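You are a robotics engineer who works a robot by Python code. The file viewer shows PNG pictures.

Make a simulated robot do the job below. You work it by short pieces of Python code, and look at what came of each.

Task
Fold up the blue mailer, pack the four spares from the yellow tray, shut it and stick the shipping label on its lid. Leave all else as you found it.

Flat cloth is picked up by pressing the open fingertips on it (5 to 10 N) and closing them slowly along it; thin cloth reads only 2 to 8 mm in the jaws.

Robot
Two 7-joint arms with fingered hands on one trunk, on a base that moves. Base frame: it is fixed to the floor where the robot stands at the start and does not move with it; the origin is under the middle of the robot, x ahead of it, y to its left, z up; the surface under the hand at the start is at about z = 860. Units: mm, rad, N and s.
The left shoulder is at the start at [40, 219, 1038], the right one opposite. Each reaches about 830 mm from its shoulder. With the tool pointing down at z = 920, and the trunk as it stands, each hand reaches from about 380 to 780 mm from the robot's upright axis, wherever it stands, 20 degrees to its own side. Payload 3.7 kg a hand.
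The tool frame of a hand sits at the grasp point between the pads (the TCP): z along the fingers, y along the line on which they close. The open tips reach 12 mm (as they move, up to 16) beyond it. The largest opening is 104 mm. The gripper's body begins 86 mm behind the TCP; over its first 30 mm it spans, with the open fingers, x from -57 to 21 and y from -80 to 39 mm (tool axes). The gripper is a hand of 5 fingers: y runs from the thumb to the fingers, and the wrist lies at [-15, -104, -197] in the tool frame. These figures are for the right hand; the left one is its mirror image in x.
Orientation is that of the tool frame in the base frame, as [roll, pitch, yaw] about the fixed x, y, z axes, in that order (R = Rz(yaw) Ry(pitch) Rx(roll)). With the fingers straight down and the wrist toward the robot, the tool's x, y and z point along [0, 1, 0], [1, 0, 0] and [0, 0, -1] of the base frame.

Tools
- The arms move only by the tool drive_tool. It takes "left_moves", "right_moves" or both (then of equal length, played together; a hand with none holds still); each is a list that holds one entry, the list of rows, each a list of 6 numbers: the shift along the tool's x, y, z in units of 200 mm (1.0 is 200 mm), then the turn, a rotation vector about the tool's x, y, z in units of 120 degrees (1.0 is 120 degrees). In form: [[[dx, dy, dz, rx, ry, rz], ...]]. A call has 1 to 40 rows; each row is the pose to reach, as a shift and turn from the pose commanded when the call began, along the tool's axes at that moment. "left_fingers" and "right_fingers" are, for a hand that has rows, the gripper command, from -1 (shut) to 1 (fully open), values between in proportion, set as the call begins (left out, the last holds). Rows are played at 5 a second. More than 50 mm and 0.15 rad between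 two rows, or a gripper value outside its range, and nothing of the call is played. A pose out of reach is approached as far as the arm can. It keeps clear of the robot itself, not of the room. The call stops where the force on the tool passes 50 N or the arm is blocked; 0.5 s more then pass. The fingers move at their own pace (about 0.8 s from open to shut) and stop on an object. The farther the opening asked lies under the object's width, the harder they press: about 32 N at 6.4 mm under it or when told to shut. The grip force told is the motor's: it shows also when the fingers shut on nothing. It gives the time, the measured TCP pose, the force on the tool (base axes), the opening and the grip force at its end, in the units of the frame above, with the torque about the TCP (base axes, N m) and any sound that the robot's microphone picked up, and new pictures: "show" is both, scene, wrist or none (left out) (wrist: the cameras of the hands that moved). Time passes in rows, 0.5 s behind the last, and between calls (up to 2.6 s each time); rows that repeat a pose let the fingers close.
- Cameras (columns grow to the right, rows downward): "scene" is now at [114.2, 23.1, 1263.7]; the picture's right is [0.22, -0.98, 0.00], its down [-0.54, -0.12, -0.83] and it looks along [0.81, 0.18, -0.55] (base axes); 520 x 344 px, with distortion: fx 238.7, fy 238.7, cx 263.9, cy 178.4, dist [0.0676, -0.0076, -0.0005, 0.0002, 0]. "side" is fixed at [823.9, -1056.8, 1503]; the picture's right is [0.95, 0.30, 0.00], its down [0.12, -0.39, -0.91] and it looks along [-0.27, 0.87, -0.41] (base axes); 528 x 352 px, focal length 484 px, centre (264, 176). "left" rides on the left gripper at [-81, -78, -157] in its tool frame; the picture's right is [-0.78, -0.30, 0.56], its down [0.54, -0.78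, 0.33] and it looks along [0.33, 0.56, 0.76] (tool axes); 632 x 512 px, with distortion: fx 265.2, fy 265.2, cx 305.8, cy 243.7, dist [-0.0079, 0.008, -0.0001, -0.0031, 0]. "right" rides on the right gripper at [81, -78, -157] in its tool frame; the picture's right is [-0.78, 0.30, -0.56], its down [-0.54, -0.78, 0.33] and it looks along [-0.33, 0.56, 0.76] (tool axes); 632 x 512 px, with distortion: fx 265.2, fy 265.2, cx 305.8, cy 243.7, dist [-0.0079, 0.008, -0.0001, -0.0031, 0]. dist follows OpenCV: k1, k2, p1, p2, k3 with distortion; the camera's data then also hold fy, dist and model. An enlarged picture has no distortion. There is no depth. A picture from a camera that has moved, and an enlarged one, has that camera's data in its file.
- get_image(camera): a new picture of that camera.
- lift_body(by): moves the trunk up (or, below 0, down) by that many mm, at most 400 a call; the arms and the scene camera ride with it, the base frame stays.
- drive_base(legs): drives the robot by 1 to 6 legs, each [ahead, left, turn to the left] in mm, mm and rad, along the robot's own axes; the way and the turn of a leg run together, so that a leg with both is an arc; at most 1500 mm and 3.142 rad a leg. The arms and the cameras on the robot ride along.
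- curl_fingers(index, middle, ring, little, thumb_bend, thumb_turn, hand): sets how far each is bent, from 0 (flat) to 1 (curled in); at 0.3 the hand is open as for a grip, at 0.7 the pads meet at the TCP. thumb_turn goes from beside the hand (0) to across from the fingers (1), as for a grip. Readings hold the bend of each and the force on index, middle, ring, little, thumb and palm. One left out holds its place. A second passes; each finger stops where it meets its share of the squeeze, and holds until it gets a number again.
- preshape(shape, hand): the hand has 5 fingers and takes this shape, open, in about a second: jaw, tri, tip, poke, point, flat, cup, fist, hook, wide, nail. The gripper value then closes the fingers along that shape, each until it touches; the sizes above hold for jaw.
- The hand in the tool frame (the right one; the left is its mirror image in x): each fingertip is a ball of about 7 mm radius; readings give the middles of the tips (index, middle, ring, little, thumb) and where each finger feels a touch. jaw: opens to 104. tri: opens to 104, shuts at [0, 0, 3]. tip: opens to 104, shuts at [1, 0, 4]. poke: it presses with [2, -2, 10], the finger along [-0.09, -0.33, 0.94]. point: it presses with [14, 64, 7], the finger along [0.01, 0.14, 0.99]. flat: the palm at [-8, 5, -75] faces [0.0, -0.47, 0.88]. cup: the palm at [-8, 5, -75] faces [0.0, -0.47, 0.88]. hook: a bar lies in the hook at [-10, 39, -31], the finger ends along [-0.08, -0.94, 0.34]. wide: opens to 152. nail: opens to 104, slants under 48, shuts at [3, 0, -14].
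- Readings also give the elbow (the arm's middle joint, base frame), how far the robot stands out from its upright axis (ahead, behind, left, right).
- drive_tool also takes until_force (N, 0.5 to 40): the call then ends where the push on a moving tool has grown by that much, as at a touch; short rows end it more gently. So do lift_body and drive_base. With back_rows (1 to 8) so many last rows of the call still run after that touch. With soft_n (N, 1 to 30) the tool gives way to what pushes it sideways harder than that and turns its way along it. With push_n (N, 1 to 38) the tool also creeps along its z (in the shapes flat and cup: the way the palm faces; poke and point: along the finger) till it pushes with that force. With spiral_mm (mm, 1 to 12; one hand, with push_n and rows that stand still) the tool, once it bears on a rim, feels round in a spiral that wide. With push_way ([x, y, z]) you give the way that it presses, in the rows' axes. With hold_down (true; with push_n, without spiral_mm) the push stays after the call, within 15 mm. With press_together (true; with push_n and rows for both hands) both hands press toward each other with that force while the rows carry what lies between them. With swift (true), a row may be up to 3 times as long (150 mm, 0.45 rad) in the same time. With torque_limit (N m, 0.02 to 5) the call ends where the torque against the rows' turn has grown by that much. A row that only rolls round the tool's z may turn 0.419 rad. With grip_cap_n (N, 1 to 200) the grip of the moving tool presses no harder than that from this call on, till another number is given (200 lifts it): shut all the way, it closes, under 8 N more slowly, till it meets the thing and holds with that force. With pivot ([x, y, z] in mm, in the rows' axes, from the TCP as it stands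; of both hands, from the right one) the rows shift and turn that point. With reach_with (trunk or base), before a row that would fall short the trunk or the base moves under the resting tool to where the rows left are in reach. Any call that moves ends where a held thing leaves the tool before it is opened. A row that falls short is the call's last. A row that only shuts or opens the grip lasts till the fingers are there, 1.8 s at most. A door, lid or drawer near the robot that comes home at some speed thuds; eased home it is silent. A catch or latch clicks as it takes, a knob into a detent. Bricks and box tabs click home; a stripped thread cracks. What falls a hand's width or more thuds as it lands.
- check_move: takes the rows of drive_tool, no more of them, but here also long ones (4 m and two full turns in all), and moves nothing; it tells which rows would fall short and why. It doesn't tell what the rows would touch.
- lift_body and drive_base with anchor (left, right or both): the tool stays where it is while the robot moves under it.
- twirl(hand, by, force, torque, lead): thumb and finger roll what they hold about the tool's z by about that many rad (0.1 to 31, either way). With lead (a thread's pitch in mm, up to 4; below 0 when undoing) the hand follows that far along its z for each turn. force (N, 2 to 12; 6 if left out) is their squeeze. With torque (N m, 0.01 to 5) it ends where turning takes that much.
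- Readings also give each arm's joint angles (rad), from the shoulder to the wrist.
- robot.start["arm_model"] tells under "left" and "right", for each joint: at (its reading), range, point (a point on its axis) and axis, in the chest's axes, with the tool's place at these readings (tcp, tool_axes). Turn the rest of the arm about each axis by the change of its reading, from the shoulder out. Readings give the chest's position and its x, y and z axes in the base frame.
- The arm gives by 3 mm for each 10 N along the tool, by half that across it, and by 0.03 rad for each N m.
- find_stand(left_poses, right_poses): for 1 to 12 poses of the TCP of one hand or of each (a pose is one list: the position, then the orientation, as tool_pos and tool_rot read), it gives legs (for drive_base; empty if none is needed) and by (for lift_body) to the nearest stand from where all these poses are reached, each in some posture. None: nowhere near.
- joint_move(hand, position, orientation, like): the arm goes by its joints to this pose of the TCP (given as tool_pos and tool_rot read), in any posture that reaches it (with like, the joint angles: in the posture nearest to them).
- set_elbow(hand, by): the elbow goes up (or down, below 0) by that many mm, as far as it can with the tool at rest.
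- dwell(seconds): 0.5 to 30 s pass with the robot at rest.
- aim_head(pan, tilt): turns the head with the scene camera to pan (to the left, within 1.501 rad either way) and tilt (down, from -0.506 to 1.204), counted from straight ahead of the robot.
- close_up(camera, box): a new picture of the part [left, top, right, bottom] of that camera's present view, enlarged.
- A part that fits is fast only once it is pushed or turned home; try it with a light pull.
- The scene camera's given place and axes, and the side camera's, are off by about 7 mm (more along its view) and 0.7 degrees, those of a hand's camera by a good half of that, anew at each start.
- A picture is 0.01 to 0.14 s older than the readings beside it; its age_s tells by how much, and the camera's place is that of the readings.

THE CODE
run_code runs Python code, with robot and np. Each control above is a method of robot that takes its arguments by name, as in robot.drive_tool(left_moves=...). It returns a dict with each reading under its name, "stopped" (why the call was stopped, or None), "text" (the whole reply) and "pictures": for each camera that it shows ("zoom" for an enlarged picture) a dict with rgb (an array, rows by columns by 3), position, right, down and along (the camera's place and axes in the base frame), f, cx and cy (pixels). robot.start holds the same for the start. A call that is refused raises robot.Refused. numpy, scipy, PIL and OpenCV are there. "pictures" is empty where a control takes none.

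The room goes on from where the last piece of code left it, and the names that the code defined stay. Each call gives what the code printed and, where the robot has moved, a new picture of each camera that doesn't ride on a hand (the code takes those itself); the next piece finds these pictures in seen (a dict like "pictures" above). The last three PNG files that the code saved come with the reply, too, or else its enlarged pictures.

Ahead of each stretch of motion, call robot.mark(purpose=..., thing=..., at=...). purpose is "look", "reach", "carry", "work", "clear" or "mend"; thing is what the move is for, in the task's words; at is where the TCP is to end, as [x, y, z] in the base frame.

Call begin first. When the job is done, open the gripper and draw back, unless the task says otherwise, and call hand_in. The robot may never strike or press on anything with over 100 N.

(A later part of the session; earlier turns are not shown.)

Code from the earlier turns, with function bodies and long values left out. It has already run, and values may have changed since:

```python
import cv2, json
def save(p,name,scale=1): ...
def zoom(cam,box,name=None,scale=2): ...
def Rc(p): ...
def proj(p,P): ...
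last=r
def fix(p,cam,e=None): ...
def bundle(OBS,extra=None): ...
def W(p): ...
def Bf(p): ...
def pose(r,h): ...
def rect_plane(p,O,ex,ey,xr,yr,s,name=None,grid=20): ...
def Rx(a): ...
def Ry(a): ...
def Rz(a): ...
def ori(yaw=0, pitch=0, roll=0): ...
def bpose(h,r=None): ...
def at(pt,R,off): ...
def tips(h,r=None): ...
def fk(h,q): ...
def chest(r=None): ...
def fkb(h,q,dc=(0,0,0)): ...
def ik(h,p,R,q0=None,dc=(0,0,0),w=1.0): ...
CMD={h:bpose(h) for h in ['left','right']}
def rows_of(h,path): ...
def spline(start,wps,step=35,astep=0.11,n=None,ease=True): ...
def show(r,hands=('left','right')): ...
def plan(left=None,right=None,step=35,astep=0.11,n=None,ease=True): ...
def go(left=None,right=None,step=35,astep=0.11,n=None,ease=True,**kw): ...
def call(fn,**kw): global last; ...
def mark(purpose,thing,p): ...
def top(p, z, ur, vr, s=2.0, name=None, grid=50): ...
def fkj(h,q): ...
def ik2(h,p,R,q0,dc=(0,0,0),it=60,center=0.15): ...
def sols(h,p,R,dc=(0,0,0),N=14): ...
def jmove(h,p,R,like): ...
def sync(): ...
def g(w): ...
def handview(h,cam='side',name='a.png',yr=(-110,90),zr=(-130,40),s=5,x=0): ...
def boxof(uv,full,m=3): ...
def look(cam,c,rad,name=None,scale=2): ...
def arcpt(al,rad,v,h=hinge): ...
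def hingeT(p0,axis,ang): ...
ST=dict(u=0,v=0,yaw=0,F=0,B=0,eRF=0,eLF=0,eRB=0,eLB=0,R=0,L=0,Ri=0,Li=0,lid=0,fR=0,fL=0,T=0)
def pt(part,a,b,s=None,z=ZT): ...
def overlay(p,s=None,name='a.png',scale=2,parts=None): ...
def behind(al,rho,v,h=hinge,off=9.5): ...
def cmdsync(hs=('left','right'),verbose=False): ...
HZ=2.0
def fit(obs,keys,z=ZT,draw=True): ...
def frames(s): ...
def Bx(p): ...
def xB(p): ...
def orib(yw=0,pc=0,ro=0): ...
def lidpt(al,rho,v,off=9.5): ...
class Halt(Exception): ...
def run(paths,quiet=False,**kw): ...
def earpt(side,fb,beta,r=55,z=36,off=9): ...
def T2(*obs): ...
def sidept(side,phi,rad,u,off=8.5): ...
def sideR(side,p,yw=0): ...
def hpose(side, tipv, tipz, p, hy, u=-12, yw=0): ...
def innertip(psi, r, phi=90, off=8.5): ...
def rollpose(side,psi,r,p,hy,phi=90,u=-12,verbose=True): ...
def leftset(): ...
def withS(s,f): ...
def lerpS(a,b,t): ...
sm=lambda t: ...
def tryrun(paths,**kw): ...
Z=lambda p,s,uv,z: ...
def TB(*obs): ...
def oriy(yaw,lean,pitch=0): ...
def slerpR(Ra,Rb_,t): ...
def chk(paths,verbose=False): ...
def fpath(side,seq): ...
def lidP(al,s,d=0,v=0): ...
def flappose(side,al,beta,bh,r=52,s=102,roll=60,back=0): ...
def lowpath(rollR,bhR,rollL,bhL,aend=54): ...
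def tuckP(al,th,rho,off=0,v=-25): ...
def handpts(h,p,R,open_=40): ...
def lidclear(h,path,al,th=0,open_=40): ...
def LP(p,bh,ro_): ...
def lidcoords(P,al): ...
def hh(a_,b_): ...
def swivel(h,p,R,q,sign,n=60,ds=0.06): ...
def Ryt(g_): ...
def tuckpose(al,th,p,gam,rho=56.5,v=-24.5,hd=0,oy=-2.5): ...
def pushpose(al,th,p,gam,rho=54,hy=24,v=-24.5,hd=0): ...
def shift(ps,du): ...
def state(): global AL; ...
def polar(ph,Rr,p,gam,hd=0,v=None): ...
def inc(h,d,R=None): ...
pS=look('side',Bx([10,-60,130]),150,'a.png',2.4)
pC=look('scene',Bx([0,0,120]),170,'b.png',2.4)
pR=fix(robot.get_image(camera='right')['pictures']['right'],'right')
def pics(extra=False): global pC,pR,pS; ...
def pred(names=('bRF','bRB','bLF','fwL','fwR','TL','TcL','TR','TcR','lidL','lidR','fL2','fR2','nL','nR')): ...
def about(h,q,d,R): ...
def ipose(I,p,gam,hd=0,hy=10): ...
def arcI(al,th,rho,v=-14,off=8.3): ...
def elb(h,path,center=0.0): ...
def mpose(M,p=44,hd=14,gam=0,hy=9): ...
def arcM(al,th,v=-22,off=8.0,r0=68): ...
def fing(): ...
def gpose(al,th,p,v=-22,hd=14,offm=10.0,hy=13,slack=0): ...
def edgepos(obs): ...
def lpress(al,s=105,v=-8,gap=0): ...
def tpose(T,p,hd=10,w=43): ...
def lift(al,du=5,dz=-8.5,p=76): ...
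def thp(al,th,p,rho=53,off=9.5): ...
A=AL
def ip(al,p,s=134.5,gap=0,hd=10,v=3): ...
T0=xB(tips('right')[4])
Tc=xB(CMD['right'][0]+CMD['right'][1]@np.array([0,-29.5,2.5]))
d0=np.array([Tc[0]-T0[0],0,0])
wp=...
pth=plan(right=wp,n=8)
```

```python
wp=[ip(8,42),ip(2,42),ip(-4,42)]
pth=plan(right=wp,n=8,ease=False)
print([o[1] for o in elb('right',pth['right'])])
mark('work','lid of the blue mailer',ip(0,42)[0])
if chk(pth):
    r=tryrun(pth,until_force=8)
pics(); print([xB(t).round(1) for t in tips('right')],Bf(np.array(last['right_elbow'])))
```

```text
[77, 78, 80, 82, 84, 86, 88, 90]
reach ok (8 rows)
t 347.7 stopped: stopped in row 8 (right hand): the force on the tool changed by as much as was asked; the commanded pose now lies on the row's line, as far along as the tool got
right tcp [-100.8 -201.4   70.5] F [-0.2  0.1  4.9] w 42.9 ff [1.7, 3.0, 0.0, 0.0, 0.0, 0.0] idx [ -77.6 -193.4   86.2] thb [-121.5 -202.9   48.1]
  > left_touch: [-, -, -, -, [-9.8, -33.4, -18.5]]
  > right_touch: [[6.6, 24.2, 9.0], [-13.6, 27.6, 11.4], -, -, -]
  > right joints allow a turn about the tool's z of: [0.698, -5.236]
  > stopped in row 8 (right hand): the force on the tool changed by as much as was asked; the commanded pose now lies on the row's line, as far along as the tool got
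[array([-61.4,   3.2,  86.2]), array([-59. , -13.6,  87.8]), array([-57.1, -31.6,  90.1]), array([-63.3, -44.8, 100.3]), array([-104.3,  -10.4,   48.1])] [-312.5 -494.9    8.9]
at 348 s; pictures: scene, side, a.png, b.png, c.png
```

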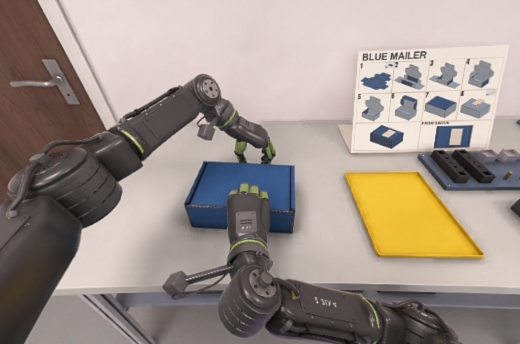

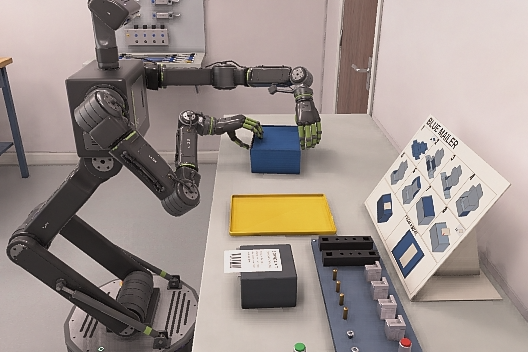

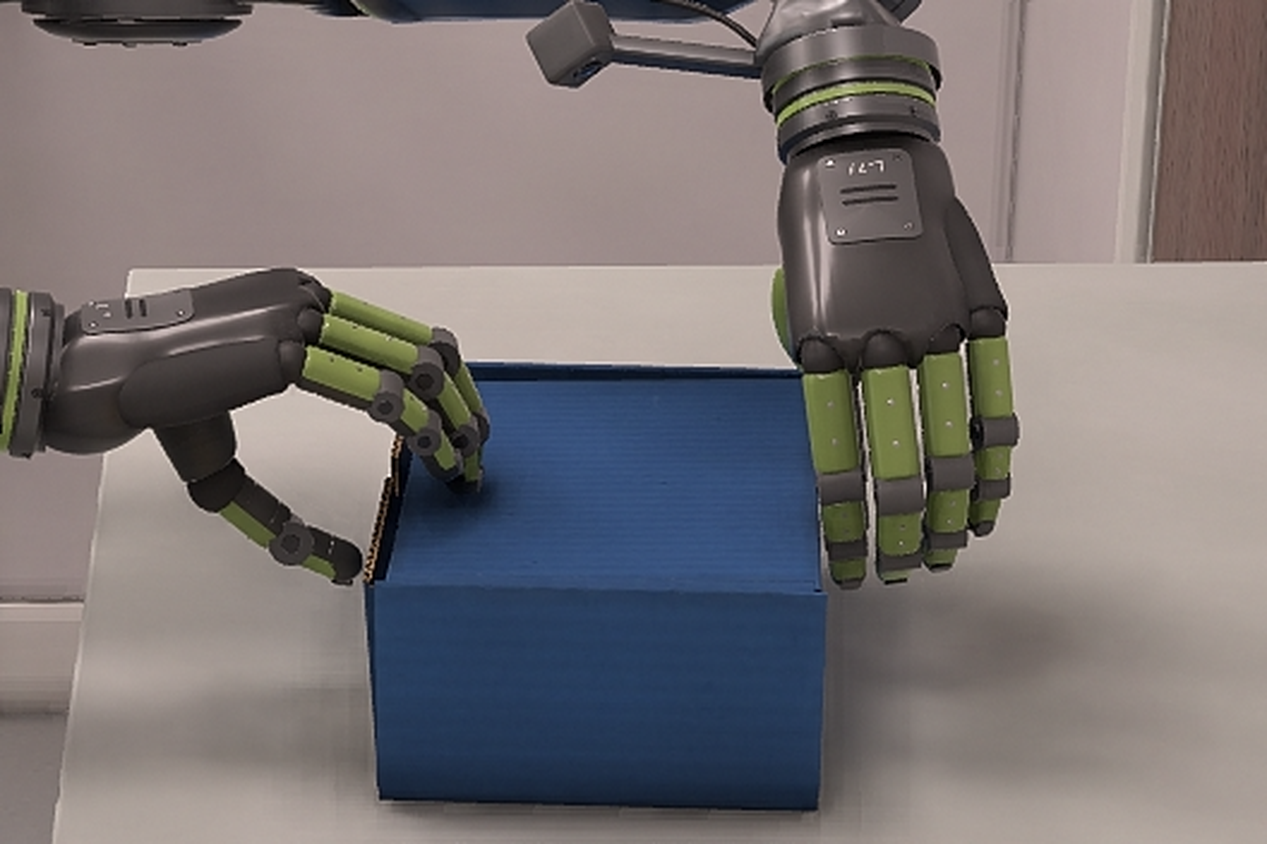

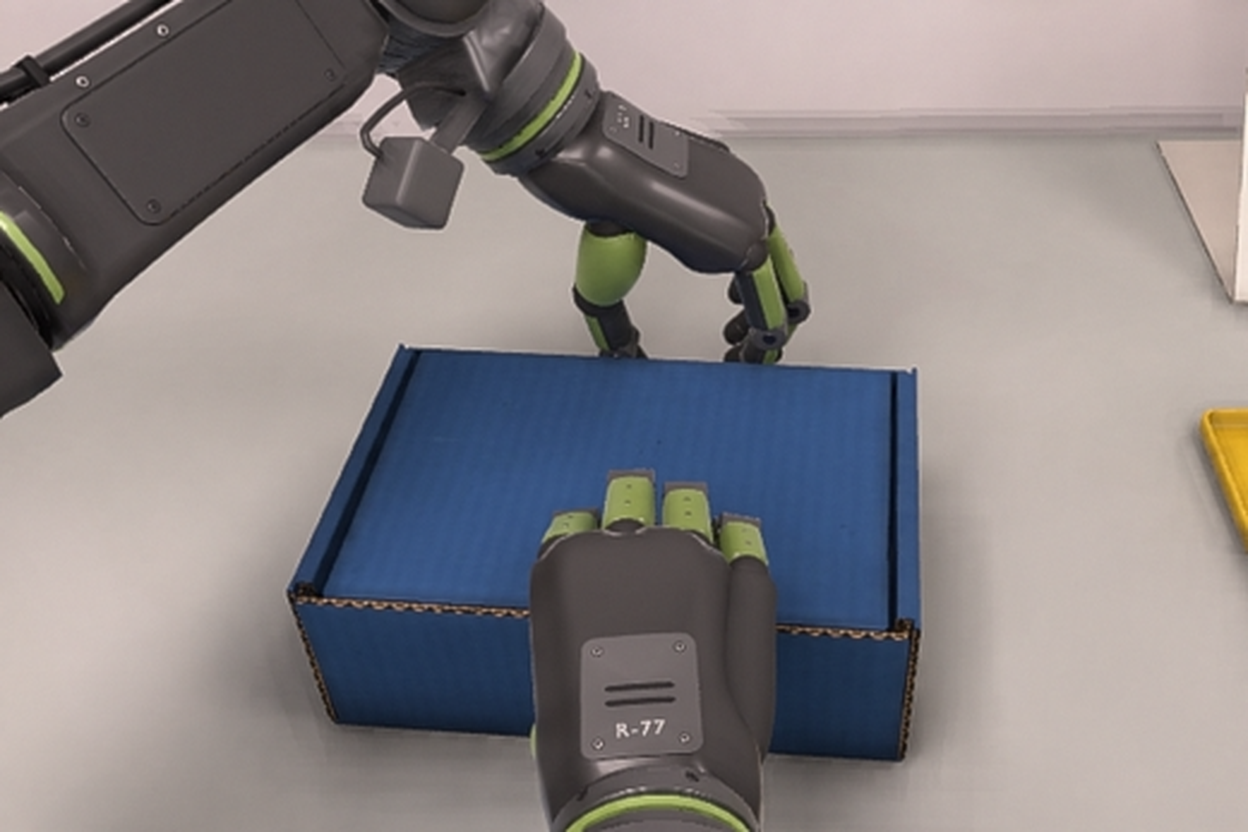

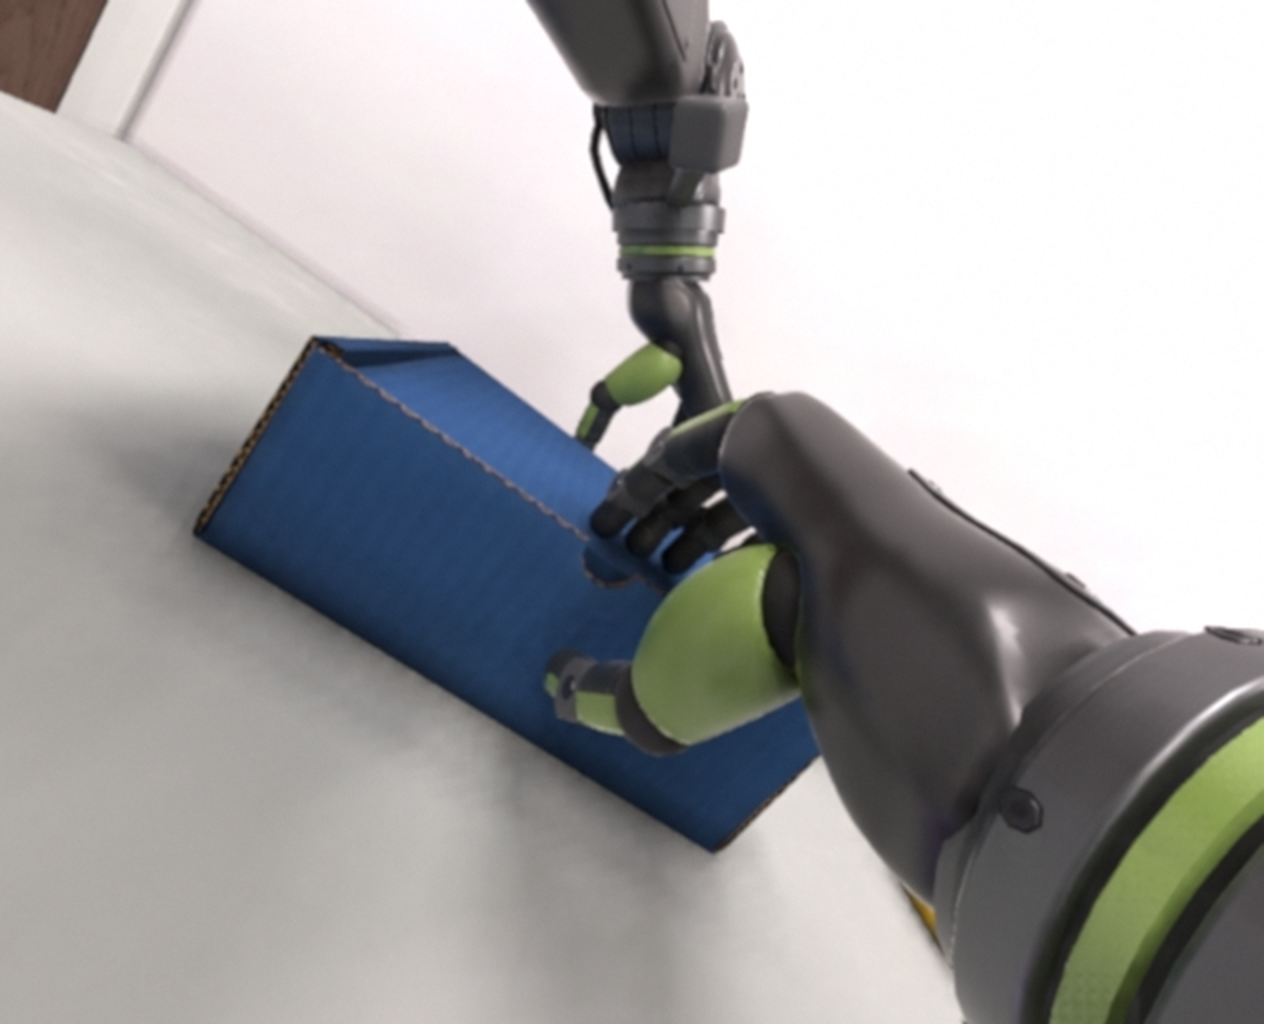

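```python
ST['lid']=88.4; ST['T']=91
qL=look('side',np.array([-110,-910,60]),95,'a.png',2.4)
LC=np.array([(-53.5,-869.7,75),(-51.4,-945.6,75),(-165.6,-949.3,75),(-168.5,-872.5,75)])
print(((proj(qL,np.array([W(c) for c in LC]))+.5)*2.4-.5).round(0))
qL2=look('side',np.array([-150,-910,70]),48,'b.png',2.4)
print(Bf(qL['position']), last['head pan, tilt'], last['trunk travel left (down, up)'])
qB=fix(zoom('scene',[350,40,500,160],'c.png',2.4),'scene')
```

```text
[[883. 265.]
 [915. 464.]
 [375. 482.]
 [377. 278.]]
[ -116.9 -1733.9   645.7] [-0.002, 0.721] [-347.0, 124.0]
at 348 s; pictures: a.png, b.png, c.png
```

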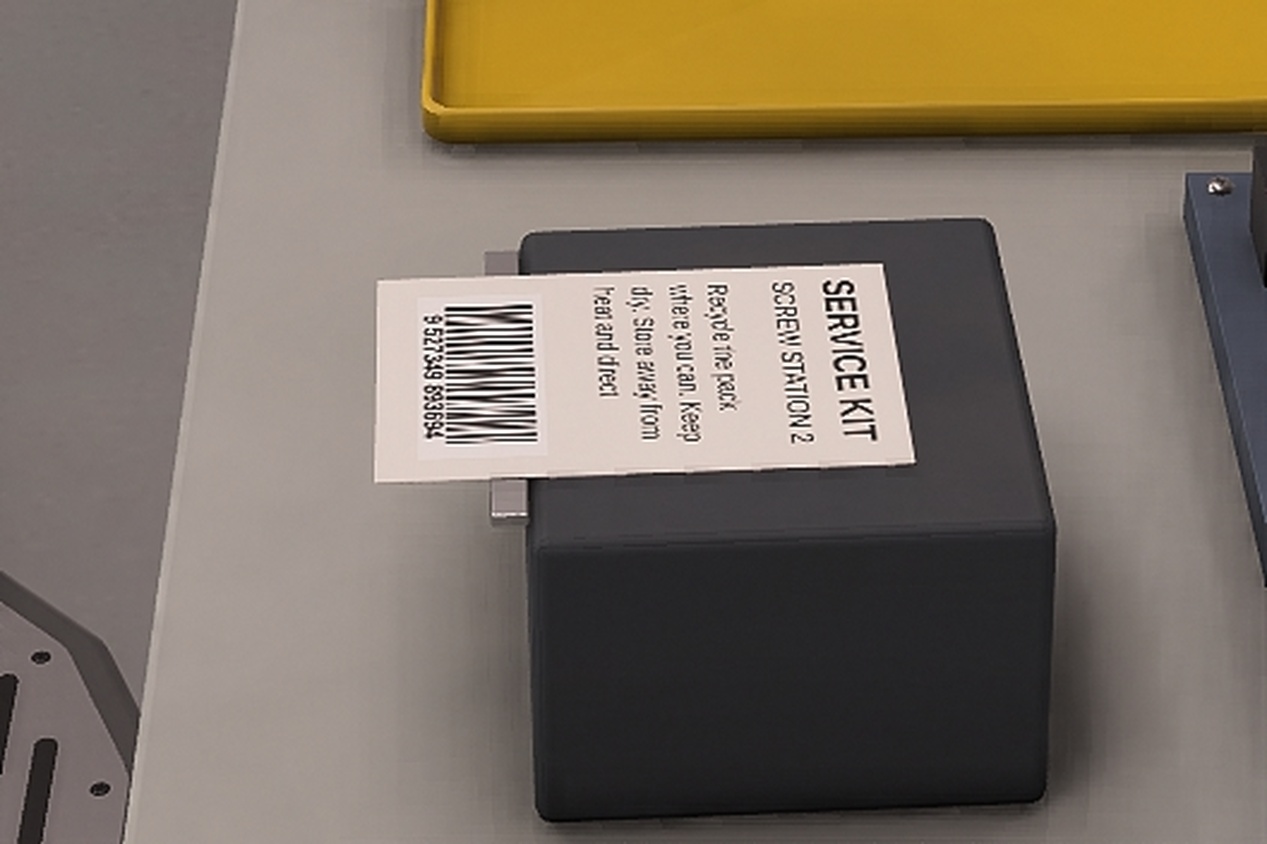

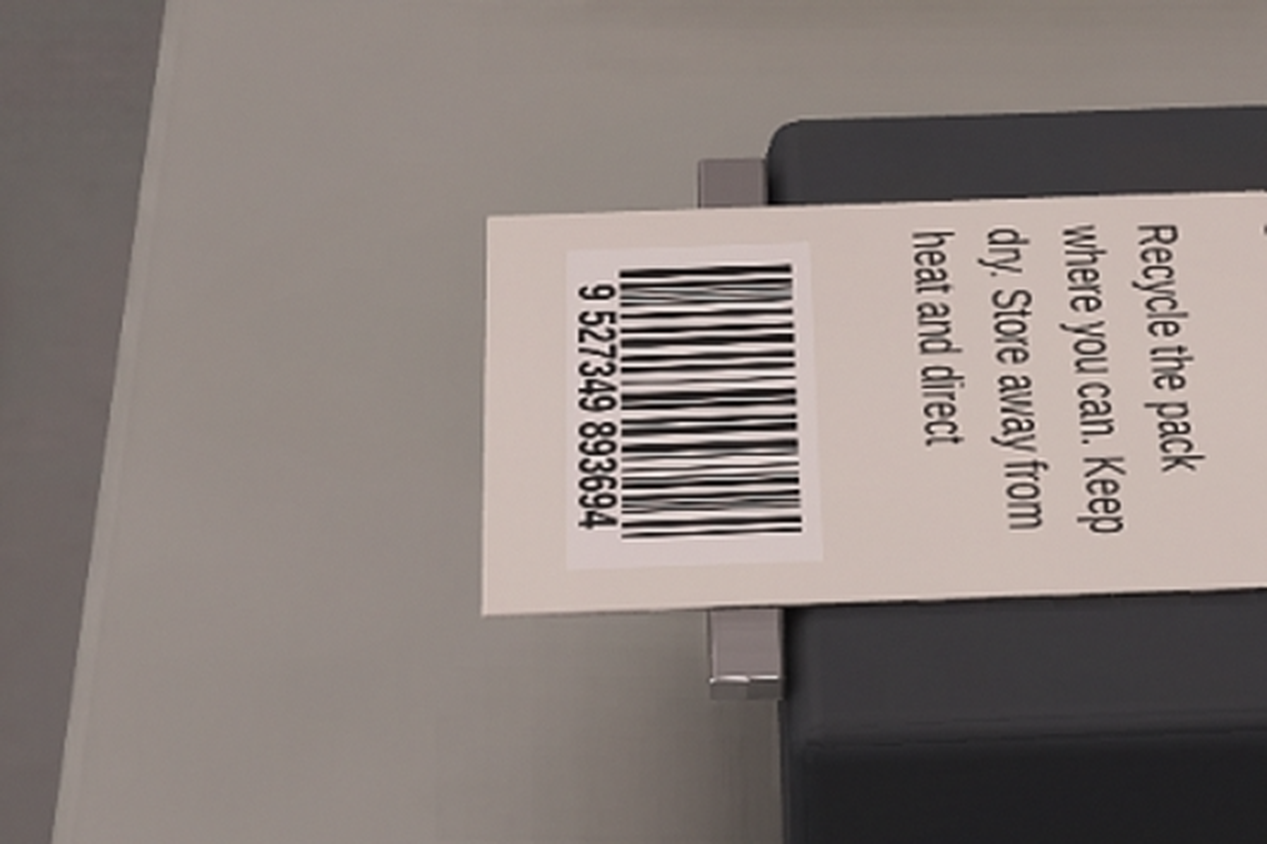

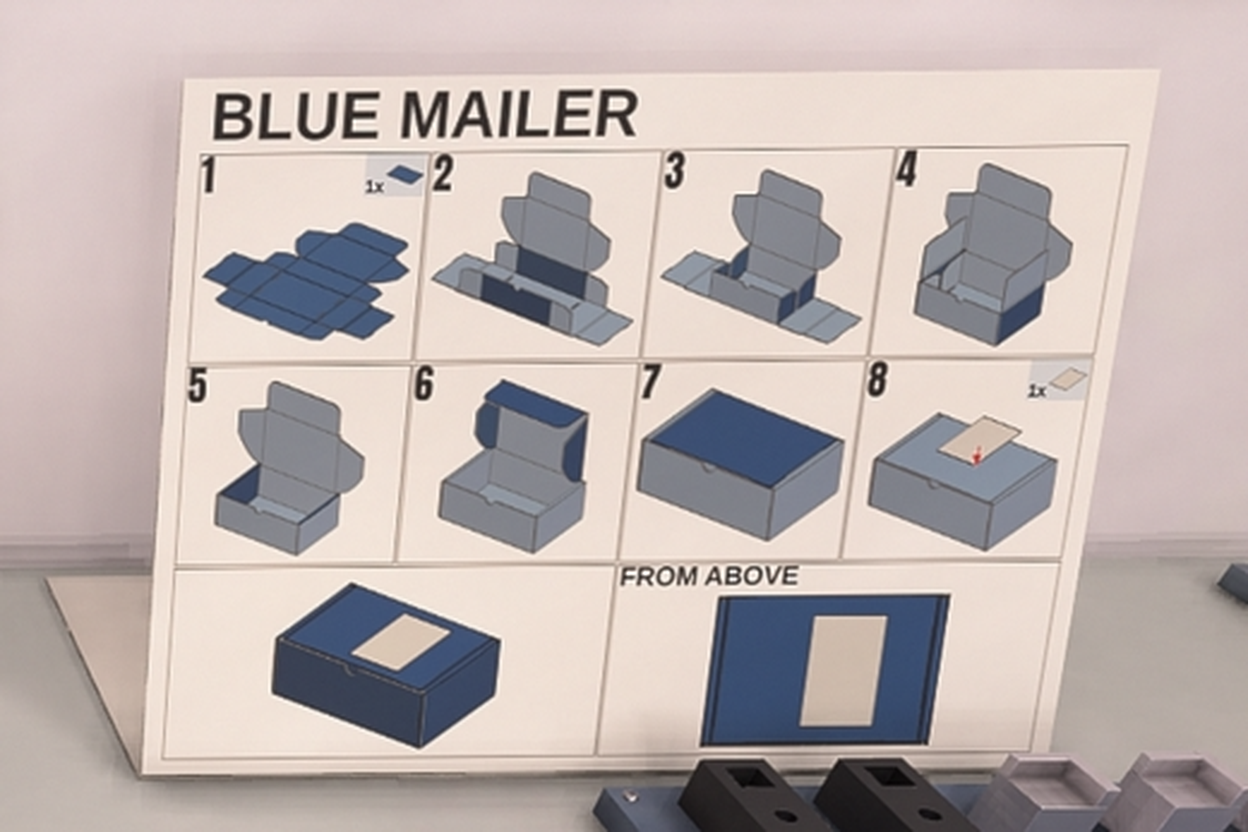

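```python
Hh=cv2.getPerspectiveTransform(np.float32([(719,597),(950,594),(929,745),(700,746)]),np.float32([(79,117),(79,-117),(-80,-117),(-80,117)]))
print(cv2.perspectiveTransform(np.float32([[(814,616),(888,615),(874,726),(799,727)]]),Hh).round(1))
for uv in [(378,280),(375,482),(883,264),(916,463)]: print(Z(qL,2.4,uv,75))
print('bar',Z(qL,2.4,(485,252),73),Z(qL,2.4,(492,514),73),'base',Z(qL,2.4,(540,820),1),Z(qL,2.4,(1045,800),1),'top',[Z(qL,2.4,(537,545),z) for z in (70,75,80)])
def edged(el): return round(float(np.hypot(min(el[0]+220,0),max(el[2]-1,0))))
for hd in (-15,-5,5,12):
  for p_ in (88,):
    P=np.array([-159,-910,76.]); R=ori(1.5+hd,p_)
    print('pick hd',hd,[(q.round(2).tolist(),el.round(0).tolist(),round(mg,2)) for q,el,mg in sols('right',P,R)])
    P=Bx([-48,-20,108]); R=orib(hd,78)
    print('  place',[(q.round(2).tolist(),el.round(0).tolist(),round(mg,2)) for q,el,mg in sols('right',P,R)])
print(last['right_joint angles'])
```

```text
[[[ 57.6  17.3]
  [ 57.8 -57.6]
  [-59.5 -58.7]
  [-60.2  17.6]]]
[-168.1 -873.2   75. ]
[-165.7 -949.3   75. ]
[ -53.6 -869.4   75. ]
[ -51.2 -945.4   75. ]
bar [-144.3 -859.3   73. ] [-140.9 -958.3   73. ] base [-131.7 -969.     1. ] [ -23.  -965.4    1. ] top [array([-131.5, -965.2,   70. ]), array([-131.3, -971.8,   75. ]), array([-131.2, -978.5,   80. ])]
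pick hd -15 [([-0.16, 0.57, 0.81, 1.28, -0.18, 0.82, 0.89], [-547.0, -654.0, -8.0], np.float64(0.97)), ([0.4, 0.31, 1.43, 1.28, 1.84, -1.25, -1.73], [-399.0, -587.0, -21.0], np.float64(0.71)), ([-0.1, 1.5, -0.88, 1.28, 1.72, 1.57, 0.11], [-510.0, -788.0, 213.0], np.float64(0.44)), ([-0.49, 0.92, 0.4, 1.28, -2.35, -0.96, -2.83], [-590.0, -729.0, 79.0], np.float64(0.18)), ([2.82, 2.42, -2.53, 1.28, 0.29, 0.83, 0.59], [-577.0, -689.0, 26.0], np.float64(0.04))]
  place [([0.41, -0.12, -1.1, 1.63, -1.65, -1.41, 1.27], [-384.0, -417.0, -33.0], np.float64(0.28)), ([0.24, -0.22, -0.93, 1.63, 1.3, 1.2, -1.83], [-432.0, -386.0, -43.0], np.float64(0.18))]
pick hd -5 [([-0.14, 0.68, 0.76, 1.1, -0.19, 1.02, 1.02], [-538.0, -682.0, 13.0], np.float64(0.99)), ([0.39, 0.43, 1.4, 1.1, 1.88, -1.39, -1.68], [-409.0, -624.0, -7.0], np.float64(0.62)), ([-0.51, 1.24, -0.03, 1.1, -2.0, -1.32, -2.74], [-551.0, -772.0, 151.0], np.float64(0.26)), ([-0.03, 1.46, -0.91, 1.1, -1.6, -1.56, -2.8], [-508.0, -785.0, 198.0], np.float64(0.21))]
  place [([0.38, -0.01, -1.1, 1.77, -1.57, -1.25, 1.31], [-390.0, -452.0, -40.0], np.float64(0.39)), ([0.22, -0.11, -0.93, 1.77, 1.41, 1.04, -1.81], [-437.0, -421.0, -53.0], np.float64(0.29))]
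pick hd 5 [([-0.11, 0.85, 0.58, 0.86, -0.06, 1.25, 1.07], [-523.0, -716.0, 48.0], np.float64(0.76)), ([0.4, 0.58, 1.37, 0.86, 1.9, -1.55, -1.67], [-415.0, -663.0, 18.0], np.float64(0.45)), ([0.03, 1.36, -0.83, 0.86, -1.85, -1.57, -2.53], [-503.0, -779.0, 169.0], np.float64(0.43))]
  place [([0.37, 0.1, -1.08, 1.88, -1.49, -1.08, 1.36], [-394.0, -487.0, -42.0], np.float64(0.5)), ([0.22, 0.01, -0.92, 1.88, 1.53, 0.89, -1.78], [-436.0, -458.0, -56.0], np.float64(0.41))]
pick hd 12 [([-0.0, 0.99, 0.26, 0.63, 0.16, 1.45, 1.08], [-499.0, -740.0, 81.0], np.float64(0.56)), ([0.26, 1.28, -1.0, 0.63, -1.96, -1.65, -2.32], [-481.0, -771.0, 149.0], np.float64(0.35)), ([0.44, 0.71, 1.35, 0.63, 1.88, -1.68, -1.7], [-417.0, -694.0, 46.0], np.float64(0.32))]
  place [([0.36, 0.18, -1.05, 1.93, -1.43, -0.96, 1.42], [-396.0, -511.0, -41.0], np.float64(0.58)), ([0.24, 0.1, -0.92, 1.93, 1.63, 0.8, -1.75], [-430.0, -487.0, -55.0], np.float64(0.5))]
[0.682, 0.124, -1.229, 2.122, -0.59, -1.634, 1.042]
at 348 s; pictures: none, as the robot has not moved
```

```python
HD=-3
Rp=ori(1.7+HD,89)
wp=[inc('right',[-6,0,30]),(np.array([-165,-380,128.]),ori(2,56)),(np.array([-200,-700,108.]),ori(0,77)),(np.array([-203,-908,77.]),Rp)]
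pth=plan(right=wp,step=40)
q=np.array(last['right_joint angles'])
for P,R in pth['right']:
    q,e,el,mg=ik2('right',P,R,q,center=0.0,it=25); wr=P+R@np.array([-15,-104,-197]); print(P.round(0),q.round(2),el.round(0),edged(el),edged(wr),round(e,1))
chk(pth,True)
```

```text
[-104. -201.   99.] [ 0.7  0.1 -1.2  2.2 -0.6 -1.7  1. ] [-302. -481.   17.] 83 195 0.0
[-112. -209.  108.] [ 0.7  0.1 -1.2  2.2 -0.6 -1.7  1. ] [-302. -486.   17.] 84 201 0.0
[-123. -232.  115.] [ 0.7  0.2 -1.2  2.3 -0.6 -1.7  1. ] [-306. -506.   15.] 87 208 0.0
[-136. -267.  121.] [ 0.7  0.3 -1.2  2.4 -0.7 -1.7  1. ] [-316. -540.   14.] 97 215 0.0
[-149. -312.  125.] [ 0.6  0.4 -1.2  2.5 -0.8 -1.7  1. ] [-347. -567.   -1.] 127 221 17.0
[-161. -359.  128.] [ 0.3  0.5 -1.1  2.5 -1.  -1.4  1. ] [-413. -598.  -22.] 193 224 41.5
[-169. -400.  128.] [ 0.   0.6 -0.8  2.5 -1.2 -1.1  1.2] [-495. -641.  -18.] 275 224 53.1
[-175. -443.  127.] [-0.3  0.8 -0.5  2.5 -1.3 -0.8  1.6] [-565. -680.   15.] 345 222 54.3
[-182. -487.  125.] [-0.6  0.9 -0.1  2.5 -1.4 -0.7  1.9] [-612. -709.   62.] 396 220 45.7
[-188. -533.  122.] [-0.8  0.9  0.1  2.5 -1.5 -0.7  2.2] [-642. -728.  110.] 436 217 29.3
[-193. -579.  119.] [-1.1  0.9  0.4  2.5 -1.6 -0.7  2.3] [-669. -729.  142.] 471 214 7.9
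[-196. -624.  115.] [-1.1  0.8  0.5  2.4 -1.8 -0.6  2.6] [-691. -716.  146.] 493 210 0.0
[-199. -668.  111.] [-1.1  0.8  0.6  2.2 -2.  -0.6  2.9] [-697. -711.  144.] 498 205 0.0
[-200. -709.  107.] [-1.1  0.9  0.6  2.1 -2.  -0.8  3. ] [-687. -721.  149.] 490 201 9.2
[-201. -748.  103.] [-1.1  0.9  0.6  2.  -1.9 -0.9  3. ] [-671. -733.  156.] 477 197 21.0
[-202. -784.   98.] [-1.1  1.   0.5  1.9 -1.9 -1.   3. ] [-653. -746.  165.] 463 193 31.7
[-202. -817.   93.] [-1.1  1.1  0.5  1.8 -1.8 -1.2  3. ] [-630. -759.  175.] 446 190 41.8
[-203. -849.   88.] [-1.1  1.2  0.4  1.7 -1.8 -1.3  3. ] [-606. -770.  186.] 429 187 51.7
[-203. -879.   82.] [-1.1  1.3  0.3  1.6 -1.6 -1.5  3. ] [-577. -780.  200.] 409 185 62.5
[-203. -908.   77.] [-1.1  1.5  0.4  1.5 -1.4 -1.6  3. ] [-527. -789.  226.] 380 182 165.1
right hand would fall short: row 5, 6, 7, 8, 9, 10, 11, 12, 13, 14, 15, 16, 17, 18, 19, 20 (row 5: joint 4 at its end (1 is at the shoulder); short by 16.0 mm and 0.017 rad; another posture of the arm reaches the last pose; with reach_with the robot looks for a place from which the rows are in reach)
right fingertips at the last pose, as now bent (base frame): [[472.0, -300.0, 966.0], [477.0, -316.0, 967.0], [480.0, -333.0, 967.0], [471.0, -351.0, 969.0], [471.0, -306.0, 908.0]]
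at 348 s; pictures: scene, side
```

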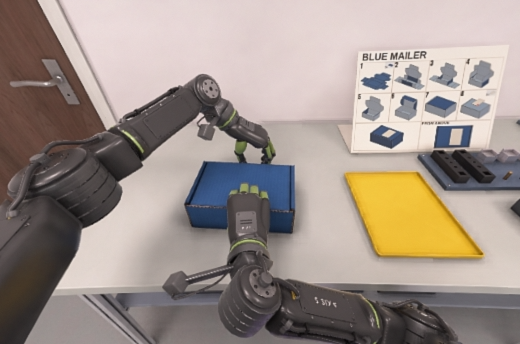

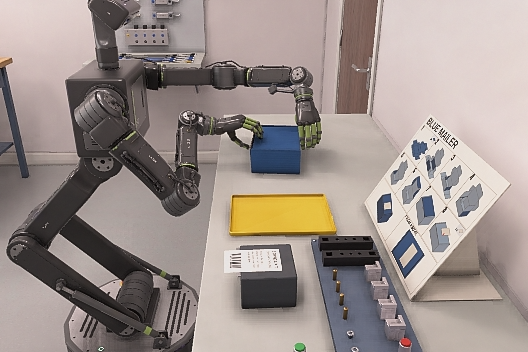

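```python
import itertools
def lpath(um,zm,pm,hm,p1):
    return [inc('right',[-2,0,32],orib(10,48)),(np.array([min(um,-105)*.5-55,-320,(zm+125)/2]),ori((5+hm)/2,p1)),(np.array([um,-490,zm]),ori(hm,pm)),(np.array([(um-190)/2-8,-720,(zm+90)/2]),ori((hm-1)/2,(pm+89)/2)),(np.array([-203,-908,77.]),Rp)]
res=[]
for um,zm,pm,hm in itertools.product((-130,-80,-30),(130,),(45,65,85),(-25,0,25)):
    wp=lpath(um,zm,pm,hm,(48+pm)/2+4); pth=plan(right=wp,step=40)
    if len(pth['right'])>40: continue
    r=robot.check_move(right_moves=[rows_of('right',pth['right'])]); ok='every row is in reach' in r['text']
    q=np.array(last['right_joint angles']); me=0; md=999; ms=0
    for P,R in pth['right']:
        q0=q; q,e,el,mg=ik2('right',P,R,q,center=0.0,it=25); me=max(me,e); md=min(md,edged(el),edged(P+R@np.array([-15,-104,-197]))); ms=max(ms,np.abs(q-q0).max())
    print((um,zm,pm,hm),len(pth['right']),'OK' if ok else r['text'][27:150].replace('\n',' '),'| mine',round(me,1),md,round(ms,2),np.round(q,1))
```

```text
(-130, 130, 45, -25) 20 : row 7, 8, 9, 10, 11, 12, 13, 14, 15, 16, 17, 18, 19, 20 (row 7: joint 4 at its end (1 is at the shoulder); short by 9.0 m | mine 44.6 84 0.46 [-0.1  0.6  1.   1.1 -0.5  1.2  1.2]
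(-130, 130, 45, 0) 20 : row 6, 7, 8, 9, 10, 11, 12, 13, 14, 15, 16, 17, 18, 19, 20 (row 6: joint 4 at its end (1 is at the shoulder); short by 38 | mine 53.6 84 0.38 [-0.3  0.7  0.8  1.1 -0.   1.1  1. ]
(-130, 130, 45, 25) 20 : row 5, 6, 7, 8, 9, 10, 11, 12, 13, 14, 15, 16, 17, 18, 19, 20 (row 5: joint 4 at its end (1 is at the shoulder); short by | mine 73.9 85 0.81 [ 1.6  1.8 -2.5  1.6 -1.6 -1.5  3. ]
(-130, 130, 65, -25) 20 : row 10, 11, 12 (row 10: joint 4 at its end (1 is at the shoulder); short by 44.0 mm and 0.052 rad; another posture of the | mine 73.6 85 1.42 [ 1.6  1.8 -2.5  1.6 -1.5 -1.5  3. ]
(-130, 130, 65, 0) 20 : row 6, 7, 8, 9, 10, 11, 12, 13, 14, 15, 16 (row 6: joint 4 at its end (1 is at the shoulder); short by 9.0 mm and 0.0 rad | mine 73.6 85 1.04 [ 1.6  1.8 -2.5  1.6 -1.5 -1.5  3. ]
(-130, 130, 65, 25) 20 : row 6, 7, 8 (row 6: joint 4 at its end (1 is at the shoulder); short by 30.0 mm and 0.035 rad; another posture of the arm | mine 74.3 85 0.46 [ 1.6  1.8 -2.5  1.6 -1.6 -1.5  3. ]
(-130, 130, 85, -25) 22 : row 19, 20, 21, 22 (row 19: joint 7 at its end (1 is at the shoulder); short by 22.0 mm and 0.017 rad; another posture of | mine 73.6 85 1.18 [ 1.6  1.8 -2.5  1.6 -1.5 -1.5  3. ]
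(-130, 130, 85, 0) 21 : row 17, 18, 19, 20, 21 (row 17: joint 7 at its end (1 is at the shoulder); short by 30.0 mm and 0.0 rad; another posture  | mine 74.2 85 0.51 [ 1.6  1.8 -2.5  1.6 -1.6 -1.5  3. ]
(-130, 130, 85, 25) 21 : row 14, 15, 16, 17, 18, 19, 20, 21 (row 14: joint 7 at its end (1 is at the shoulder); short by 29.0 mm and 0.035 rad; an | mine 73.9 85 0.77 [ 1.6  1.8 -2.5  1.6 -1.6 -1.5  3. ]
(-80, 130, 45, -25) 21 OK | mine 73.7 83 1.03 [ 1.6  1.8 -2.5  1.6 -1.6 -1.5  3. ]
(-80, 130, 45, 0) 21 : row 7, 8, 9, 10, 11, 12, 13, 14 (row 7: joint 4 at its end (1 is at the shoulder); short by 30.0 mm and 0.017 rad; anothe | mine 16.2 84 0.4 [-0.2  0.6  0.9  1.1 -0.3  1.1  1.2]
(-80, 130, 45, 25) 21 : row 6 (row 6: joint 4 at its end (1 is at the shoulder); short by 22.0 mm and 0.017 rad; another posture of the arm reach | mine 122.0 84 0.84 [ 1.6  1.8 -2.5  1.6 -1.5 -1.5  3. ]
(-80, 130, 65, -25) 21 : row 18, 19, 20, 21 (row 18: joint 7 at its end (1 is at the shoulder); short by 25.0 mm and 0.035 rad; another posture of | mine 74.2 84 0.97 [ 1.6  1.8 -2.5  1.6 -1.6 -1.5  3. ]
(-80, 130, 65, 0) 21 OK | mine 73.8 85 0.71 [ 1.6  1.8 -2.5  1.6 -1.6 -1.5  3. ]
(-80, 130, 65, 25) 21 OK | mine 97.2 85 0.51 [ 1.8  1.8 -2.5  1.6 -1.6 -1.5  3. ]
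(-80, 130, 85, -25) 22 : row 19, 20, 21, 22 (row 19: joint 7 at its end (1 is at the shoulder); short by 22.0 mm and 0.017 rad; another posture of | mine 119.6 70 1.21 [ 1.8  1.8 -2.5  1.6 -1.6 -1.5  3. ]
(-80, 130, 85, 0) 21 : row 17, 18, 19, 20, 21 (row 17: joint 7 at its end (1 is at the shoulder); short by 32.0 mm and 0.0 rad; another posture  | mine 79.5 78 0.68 [ 1.4  1.6 -2.5  1.5 -1.3 -1.8  3. ]
(-80, 130, 85, 25) 22 OK | mine 73.7 60 1.36 [ 1.6  1.8 -2.5  1.6 -1.5 -1.5  3. ]
(-30, 130, 45, -25) 21 OK | mine 75.2 83 1.01 [ 1.6  1.8 -2.5  1.6 -1.6 -1.5  3. ]
(-30, 130, 45, 0) 21 OK | mine 74.6 84 1.33 [ 1.6  1.8 -2.5  1.6 -1.6 -1.5  3. ]
(-30, 130, 45, 25) 21 OK | mine 10.1 84 0.62 [-0.2  0.6  0.9  1.1 -0.3  1.1  1.2]
(-30, 130, 65, -25) 21 : row 18, 19, 20, 21 (row 18: joint 7 at its end (1 is at the shoulder); short by 26.0 mm and 0.035 rad; another posture of | mine 78.9 85 1.26 [ 1.2  1.6 -2.3  1.6 -1.4 -1.7  3. ]
(-30, 130, 65, 0) 21 OK | mine 74.4 85 0.78 [ 1.6  1.8 -2.5  1.6 -1.6 -1.5  3. ]
(-30, 130, 65, 25) 21 OK | mine 73.8 85 0.46 [ 1.6  1.8 -2.5  1.6 -1.6 -1.5  3. ]
(-30, 130, 85, -25) 23 : row 20, 21, 22, 23 (row 20: joint 7 at its end (1 is at the shoulder); short by 28.0 mm and 0.035 rad; another posture of | mine 78.6 41 0.89 [ 1.1  1.6 -2.3  1.6 -1.4 -1.7  3. ]
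(-30, 130, 85, 0) 22 : row 17, 18, 19, 20, 21, 22 (row 17: joint 7 at its end (1 is at the shoulder); short by 6.0 mm and 0.0 rad; another postu | mine 132.2 45 0.91 [ 1.8  1.8 -2.5  1.6 -1.6 -1.5  3. ]
(-30, 130, 85, 25) 22 : row 14, 15, 16, 17, 18, 19, 20, 21, 22 (row 14: joint 3, 7 at its end (1 is at the shoulder); short by 13.0 mm and 0.0 ra | mine 74.4 39 0.88 [ 1.4  1.7 -2.5  1.5 -1.5 -1.6  3. ]
at 348 s; pictures: scene, side
```

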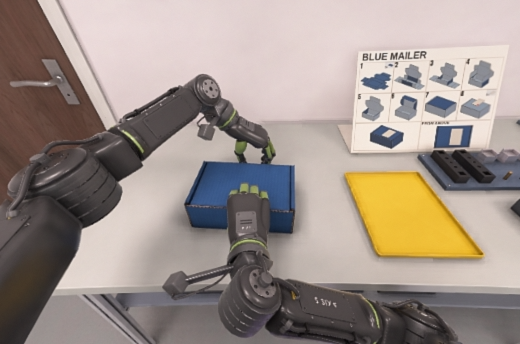

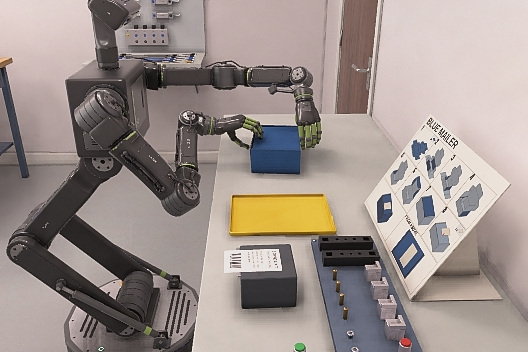

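```python
def fkb(h,q):
    cp,cR=chest(); a,B,pts,J=fkj(h,np.array(q,float)); return cp+cR@a,cR@B,[cp+cR@x for x in pts]
qn=np.array(last['right_joint angles']); P,R,_=fkb('right',qn); print(P,bpose('right')[0])
start=inc('right',[-4,0,45],orib(10,46))
q0,e,el,mg=ik2('right',*start,qn,center=0.0); print(q0.round(2),e)
goal=(np.array([-215,-905,85.]),Rp)
for seed in ([-0.14,0.68,0.76,1.1,-0.19,1.02,1.02],[-0.3,0.9,0.2,1.3,0.3,1.1,0.8],[0.1,0.4,1.1,1.3,-0.8,1.1,1.3]):
    q1,e,el,mg=ik2('right',*goal,seed,center=0.0); print('goal',q1.round(2),round(e,1),el.round(0))
    for t in np.linspace(0,1,11):
        P,R,pts=fkb('right',q0+(q1-q0)*t); Hp,rad=handpts('right',P,R,30)
        line=start[0]+(goal[0]-start[0])*t; d=goal[0]-start[0]; dev=np.linalg.norm(np.cross(P-start[0],d))/np.linalg.norm(d)
        print('  ',round(t,1),P.round(0),'z',R[:,2].round(2).tolist(),'dev',round(dev),'el',pts[3].round(0),edged(pts[3]),'hand-bench',min(edged(x)-r_ for x,r_ in zip(Hp,rad)))
```

```text
[ -99.7 -203.2   71.6] [-100.8 -201.4   70.5]
[ 0.7  0.1 -1.2  2.2 -0.6 -1.7  1. ] 7.553172887309252e-14
goal [-0.3  0.7  0.9  1.2 -0.1  1.1  1.1] 0.0 [-581. -676.   16.]
   0.0 [-102. -202.  114.] z [0.72, 0.06, -0.69] dev 0 el [-297. -482.   21.] 80 hand-bench 89
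   0.1 [ -43. -228.  101.] z [0.72, 0.1, -0.69] dev 64 el [-321. -502.    2.] 101 hand-bench 75
   0.2 [   9. -276.   78.] z [0.72, 0.14, -0.68] dev 126 el [-346. -522.  -13.] 126 hand-bench 53
   0.3 [  49. -342.   50.] z [0.74, 0.16, -0.65] dev 181 el [-375. -543.  -25.] 155 hand-bench 24
   0.4 [  70. -423.   21.] z [0.78, 0.17, -0.61] dev 222 el [-404. -563.  -32.] 184 hand-bench -5
   0.5 [  71. -515.   -3.] z [0.82, 0.16, -0.55] dev 244 el [-435. -584.  -35.] 215 hand-bench -36
   0.6 [  49. -612.  -16.] z [0.87, 0.13, -0.48] dev 243 el [-467. -604.  -34.] 247 hand-bench -55
   0.7 [   5. -707.  -14.] z [0.92, 0.08, -0.39] dev 216 el [-498. -623.  -28.] 278 hand-bench -55
   0.8 [ -56. -791.    4.] z [0.96, 0.03, -0.28] dev 164 el [-527. -642.  -18.] 307 hand-bench -25
   0.9 [-131. -859.   39.] z [0.99, -0.01, -0.15] dev 90 el [-555. -660.   -3.] 335 hand-bench -14
   1.0 [-215. -905.   85.] z [1.0, -0.02, -0.02] dev 0 el [-581. -676.   16.] 361 hand-bench 43
goal [-0.6  0.9  0.6  1.2  0.5  1.1  0.7] 0.0 [-613. -722.   80.]
   0.0 [-102. -202.  114.] z [0.72, 0.06, -0.69] dev 0 el [-297. -482.   21.] 80 hand-bench 89
   0.1 [ -56. -222.   67.] z [0.66, 0.1, -0.75] dev 68 el [-328. -509.   -3.] 108 hand-bench 43
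   0.2 [ -19. -259.   13.] z [0.6, 0.16, -0.78] dev 134 el [-363. -535.  -20.] 143 hand-bench -7
   0.3 [   3. -313.  -40.] z [0.57, 0.22, -0.79] dev 193 el [-401. -562.  -31.] 181 hand-bench -15
   0.4 [  12. -385.  -85.] z [0.57, 0.27, -0.77] dev 239 el [-439. -588.  -35.] 219 hand-bench -53
   0.5 [   6. -471. -115.] z [0.62, 0.29, -0.73] dev 265 el [-478. -614.  -31.] 258 hand-bench -55
   0.6 [ -14. -568. -124.] z [0.7, 0.28, -0.65] dev 266 el [-514. -638.  -20.] 294 hand-bench -50
   0.7 [ -48. -670. -108.] z [0.81, 0.22, -0.55] dev 240 el [-547. -662.   -2.] 327 hand-bench -25
   0.8 [ -95. -767.  -65.] z [0.9, 0.13, -0.41] dev 184 el [-575. -684.   21.] 356 hand-bench -15
   0.9 [-152. -848.    1.] z [0.97, 0.04, -0.23] dev 101 el [-597. -704.   49.] 380 hand-bench -9
   1.0 [-215. -905.   85.] z [1.0, -0.02, -0.02] dev 0 el [-613. -722.   80.] 401 hand-bench 43
goal [-0.   0.5  1.2  1.2 -0.7  1.2  1.4] 0.0 [-513. -639.  -19.]
   0.0 [-102. -202.  114.] z [0.72, 0.06, -0.69] dev 0 el [-297. -482.   21.] 80 hand-bench 89
   0.1 [ -31. -236.  137.] z [0.78, 0.11, -0.62] dev 79 el [-312. -497.    8.] 93 hand-bench 110
   0.2 [  31. -296.  149.] z [0.84, 0.12, -0.53] dev 151 el [-329. -513.   -3.] 109 hand-bench 110
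   0.3 [  76. -377.  151.] z [0.89, 0.1, -0.45] dev 208 el [-348. -530.  -12.] 128 hand-bench 90
   0.4 [ 100. -471.  144.] z [0.93, 0.06, -0.36] dev 245 el [-368. -547.  -20.] 148 hand-bench 63
   0.5 [  99. -569.  131.] z [0.96, 0.02, -0.29] dev 259 el [-390. -564.  -26.] 170 hand-bench 32
   0.6 [  73. -665.  116.] z [0.98, -0.01, -0.22] dev 247 el [-414. -580.  -30.] 194 hand-bench 2
   0.7 [  25. -751.  101.] z [0.99, -0.03, -0.16] dev 212 el [-438. -597.  -31.] 218 hand-bench -26
   0.8 [ -43. -822.   91.] z [0.99, -0.04, -0.11] dev 156 el [-463. -612.  -30.] 243 hand-bench -24
   0.9 [-125. -874.   86.] z [1.0, -0.04, -0.06] dev 84 el [-488. -626.  -26.] 268 hand-bench 11
   1.0 [-215. -905.   85.] z [1.0, -0.02, -0.02] dev 0 el [-513. -639.  -19.] 293 hand-bench 43
at 348 s; pictures: none, as the robot has not moved
```

```python
def lpath(um,zm,pm,hm):
    return [inc('right',[0,0,34],orib(10,45)),(np.array([um*.5-45,-320,(zm+122)/2]),ori((5+hm)/2,(46+pm)/2+2)),(np.array([um,-490,zm]),ori(hm,pm)),(np.array([um*.3-130,-730,(zm+100)/2]),ori((hm-1)/2,(pm+89)/2-3)),(np.array([-212,-908,78.]),Rp)]
for um,zm,pm,hm in [(-50,135,55,5),(-65,135,55,5),(-35,135,55,5),(-50,135,48,5),(-50,135,62,5),(-50,135,55,-7),(-50,135,55,17),(-50,150,55,5),(-50,120,55,5)]:
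    pth=plan(right=lpath(um,zm,pm,hm),step=38)
    r=robot.check_move(right_moves=[rows_of('right',pth['right'])]); ok='every row is in reach' in r['text']
    print((um,zm,pm,hm),len(pth['right']),'OK' if ok else r['text'][27:200].replace('\n',' '))
```

```text
(-50, 135, 55, 5) 22 OK
(-65, 135, 55, 5) 22 OK
(-35, 135, 55, 5) 22 OK
(-50, 135, 48, 5) 22 OK
(-50, 135, 62, 5) 22 OK
(-50, 135, 55, -7) 22 OK
(-50, 135, 55, 17) 22 OK
(-50, 150, 55, 5) 22 OK
(-50, 120, 55, 5) 22 OK
at 348 s; pictures: scene, side
```

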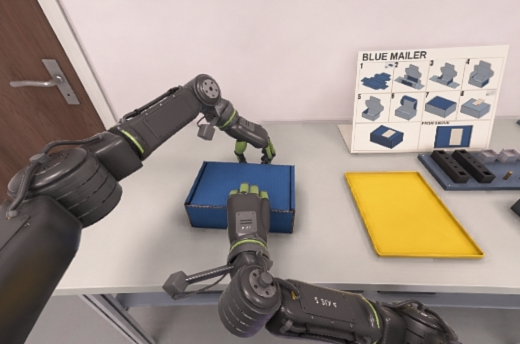

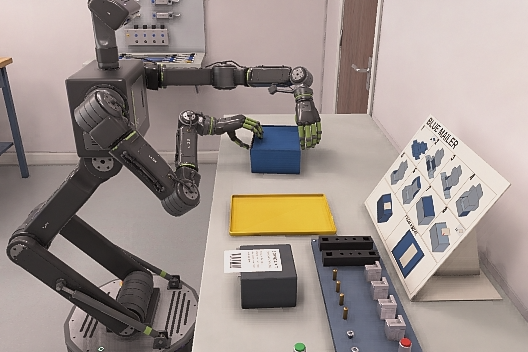

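```python
def boxd(P,lo,hi): return np.linalg.norm(np.maximum(0,np.maximum(np.array(lo)-P,P-np.array(hi))),axis=-1)
def clear(h,path,w=30):
    out=[]
    for p,R in path:
        P,rad=handpts(h,p,R,w); Pb=np.array([xB(x) for x in P])
        d={'mailer':(boxd(Pb,[-82,-118,0],[79,118,86])-rad).min(),'disp':(boxd(P,[-145,-970,0],[-22,-845,76])-rad).min(),'label':(boxd(P,[-168,-950,74],[-50,-869,76])-rad).min(),'bench':(boxd(P,[-220,-1500,-120],[500,310,1])-rad).min(),'tray':(boxd(P,[-165,-695,0],[102,-487,12])-rad).min()}
        k=min(d,key=d.get); out.append((k,int(d[k])))
    return out
wp=lpath(-55,138,55,5); wp[0]=inc('right',[-3,0,42],orib(10,45))
pth=plan(right=wp,step=38)
print(clear('right',pth['right'],36))
mark('reach','shipping label',wp[-1][0])
if chk(pth):
    r=tryrun(pth,right_fingers=g(30))
print(last['right_joint angles'],Bf(np.array(last['right_elbow'])))
pS=look('side',Bx([10,-60,70]),120,'a.png',2.4)
qL=look('side',np.array([-170,-910,60]),95,'b.png',2.4)
pR=fix(robot.get_image(camera='right')['pictures']['right'],'right'); save(pR,'c.png',2)
```

```text
[('mailer', 10), ('mailer', 12), ('mailer', 10), ('mailer', 12), ('mailer', 15), ('mailer', 30), ('mailer', 63), ('mailer', 102), ('tray', 99), ('tray', 97), ('tray', 94), ('tray', 90), ('tray', 85), ('tray', 80), ('tray', 74), ('bench', 79), ('disp', 69), ('disp', 48), ('disp', 36), ('label', 22), ('label', 30), ('bench', 32)]
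reach ok (22 rows)
t 353.7 stopped: None
right tcp [-210.8 -909.4   79.9] F [-0.1 -0.2 -0.1] w 30.4 ff [0.1, 0.0, 0.1, 0.1, 0.0, 0.1] idx [-205.4 -903.4  102.2] thb [-209.4 -909.7   57.1]
  > left_touch: [-, -, -, -, [-9.6, -32.9, -18.0]]
  > right joints allow a turn about the tool's z of: [4.712, -6.283]
[-0.253, 0.635, 0.908, 1.164, -0.255, 1.094, 1.141] [-569.9 -674.3    7.1]
at 354 s; pictures: scene, side, a.png, b.png, c.png
```

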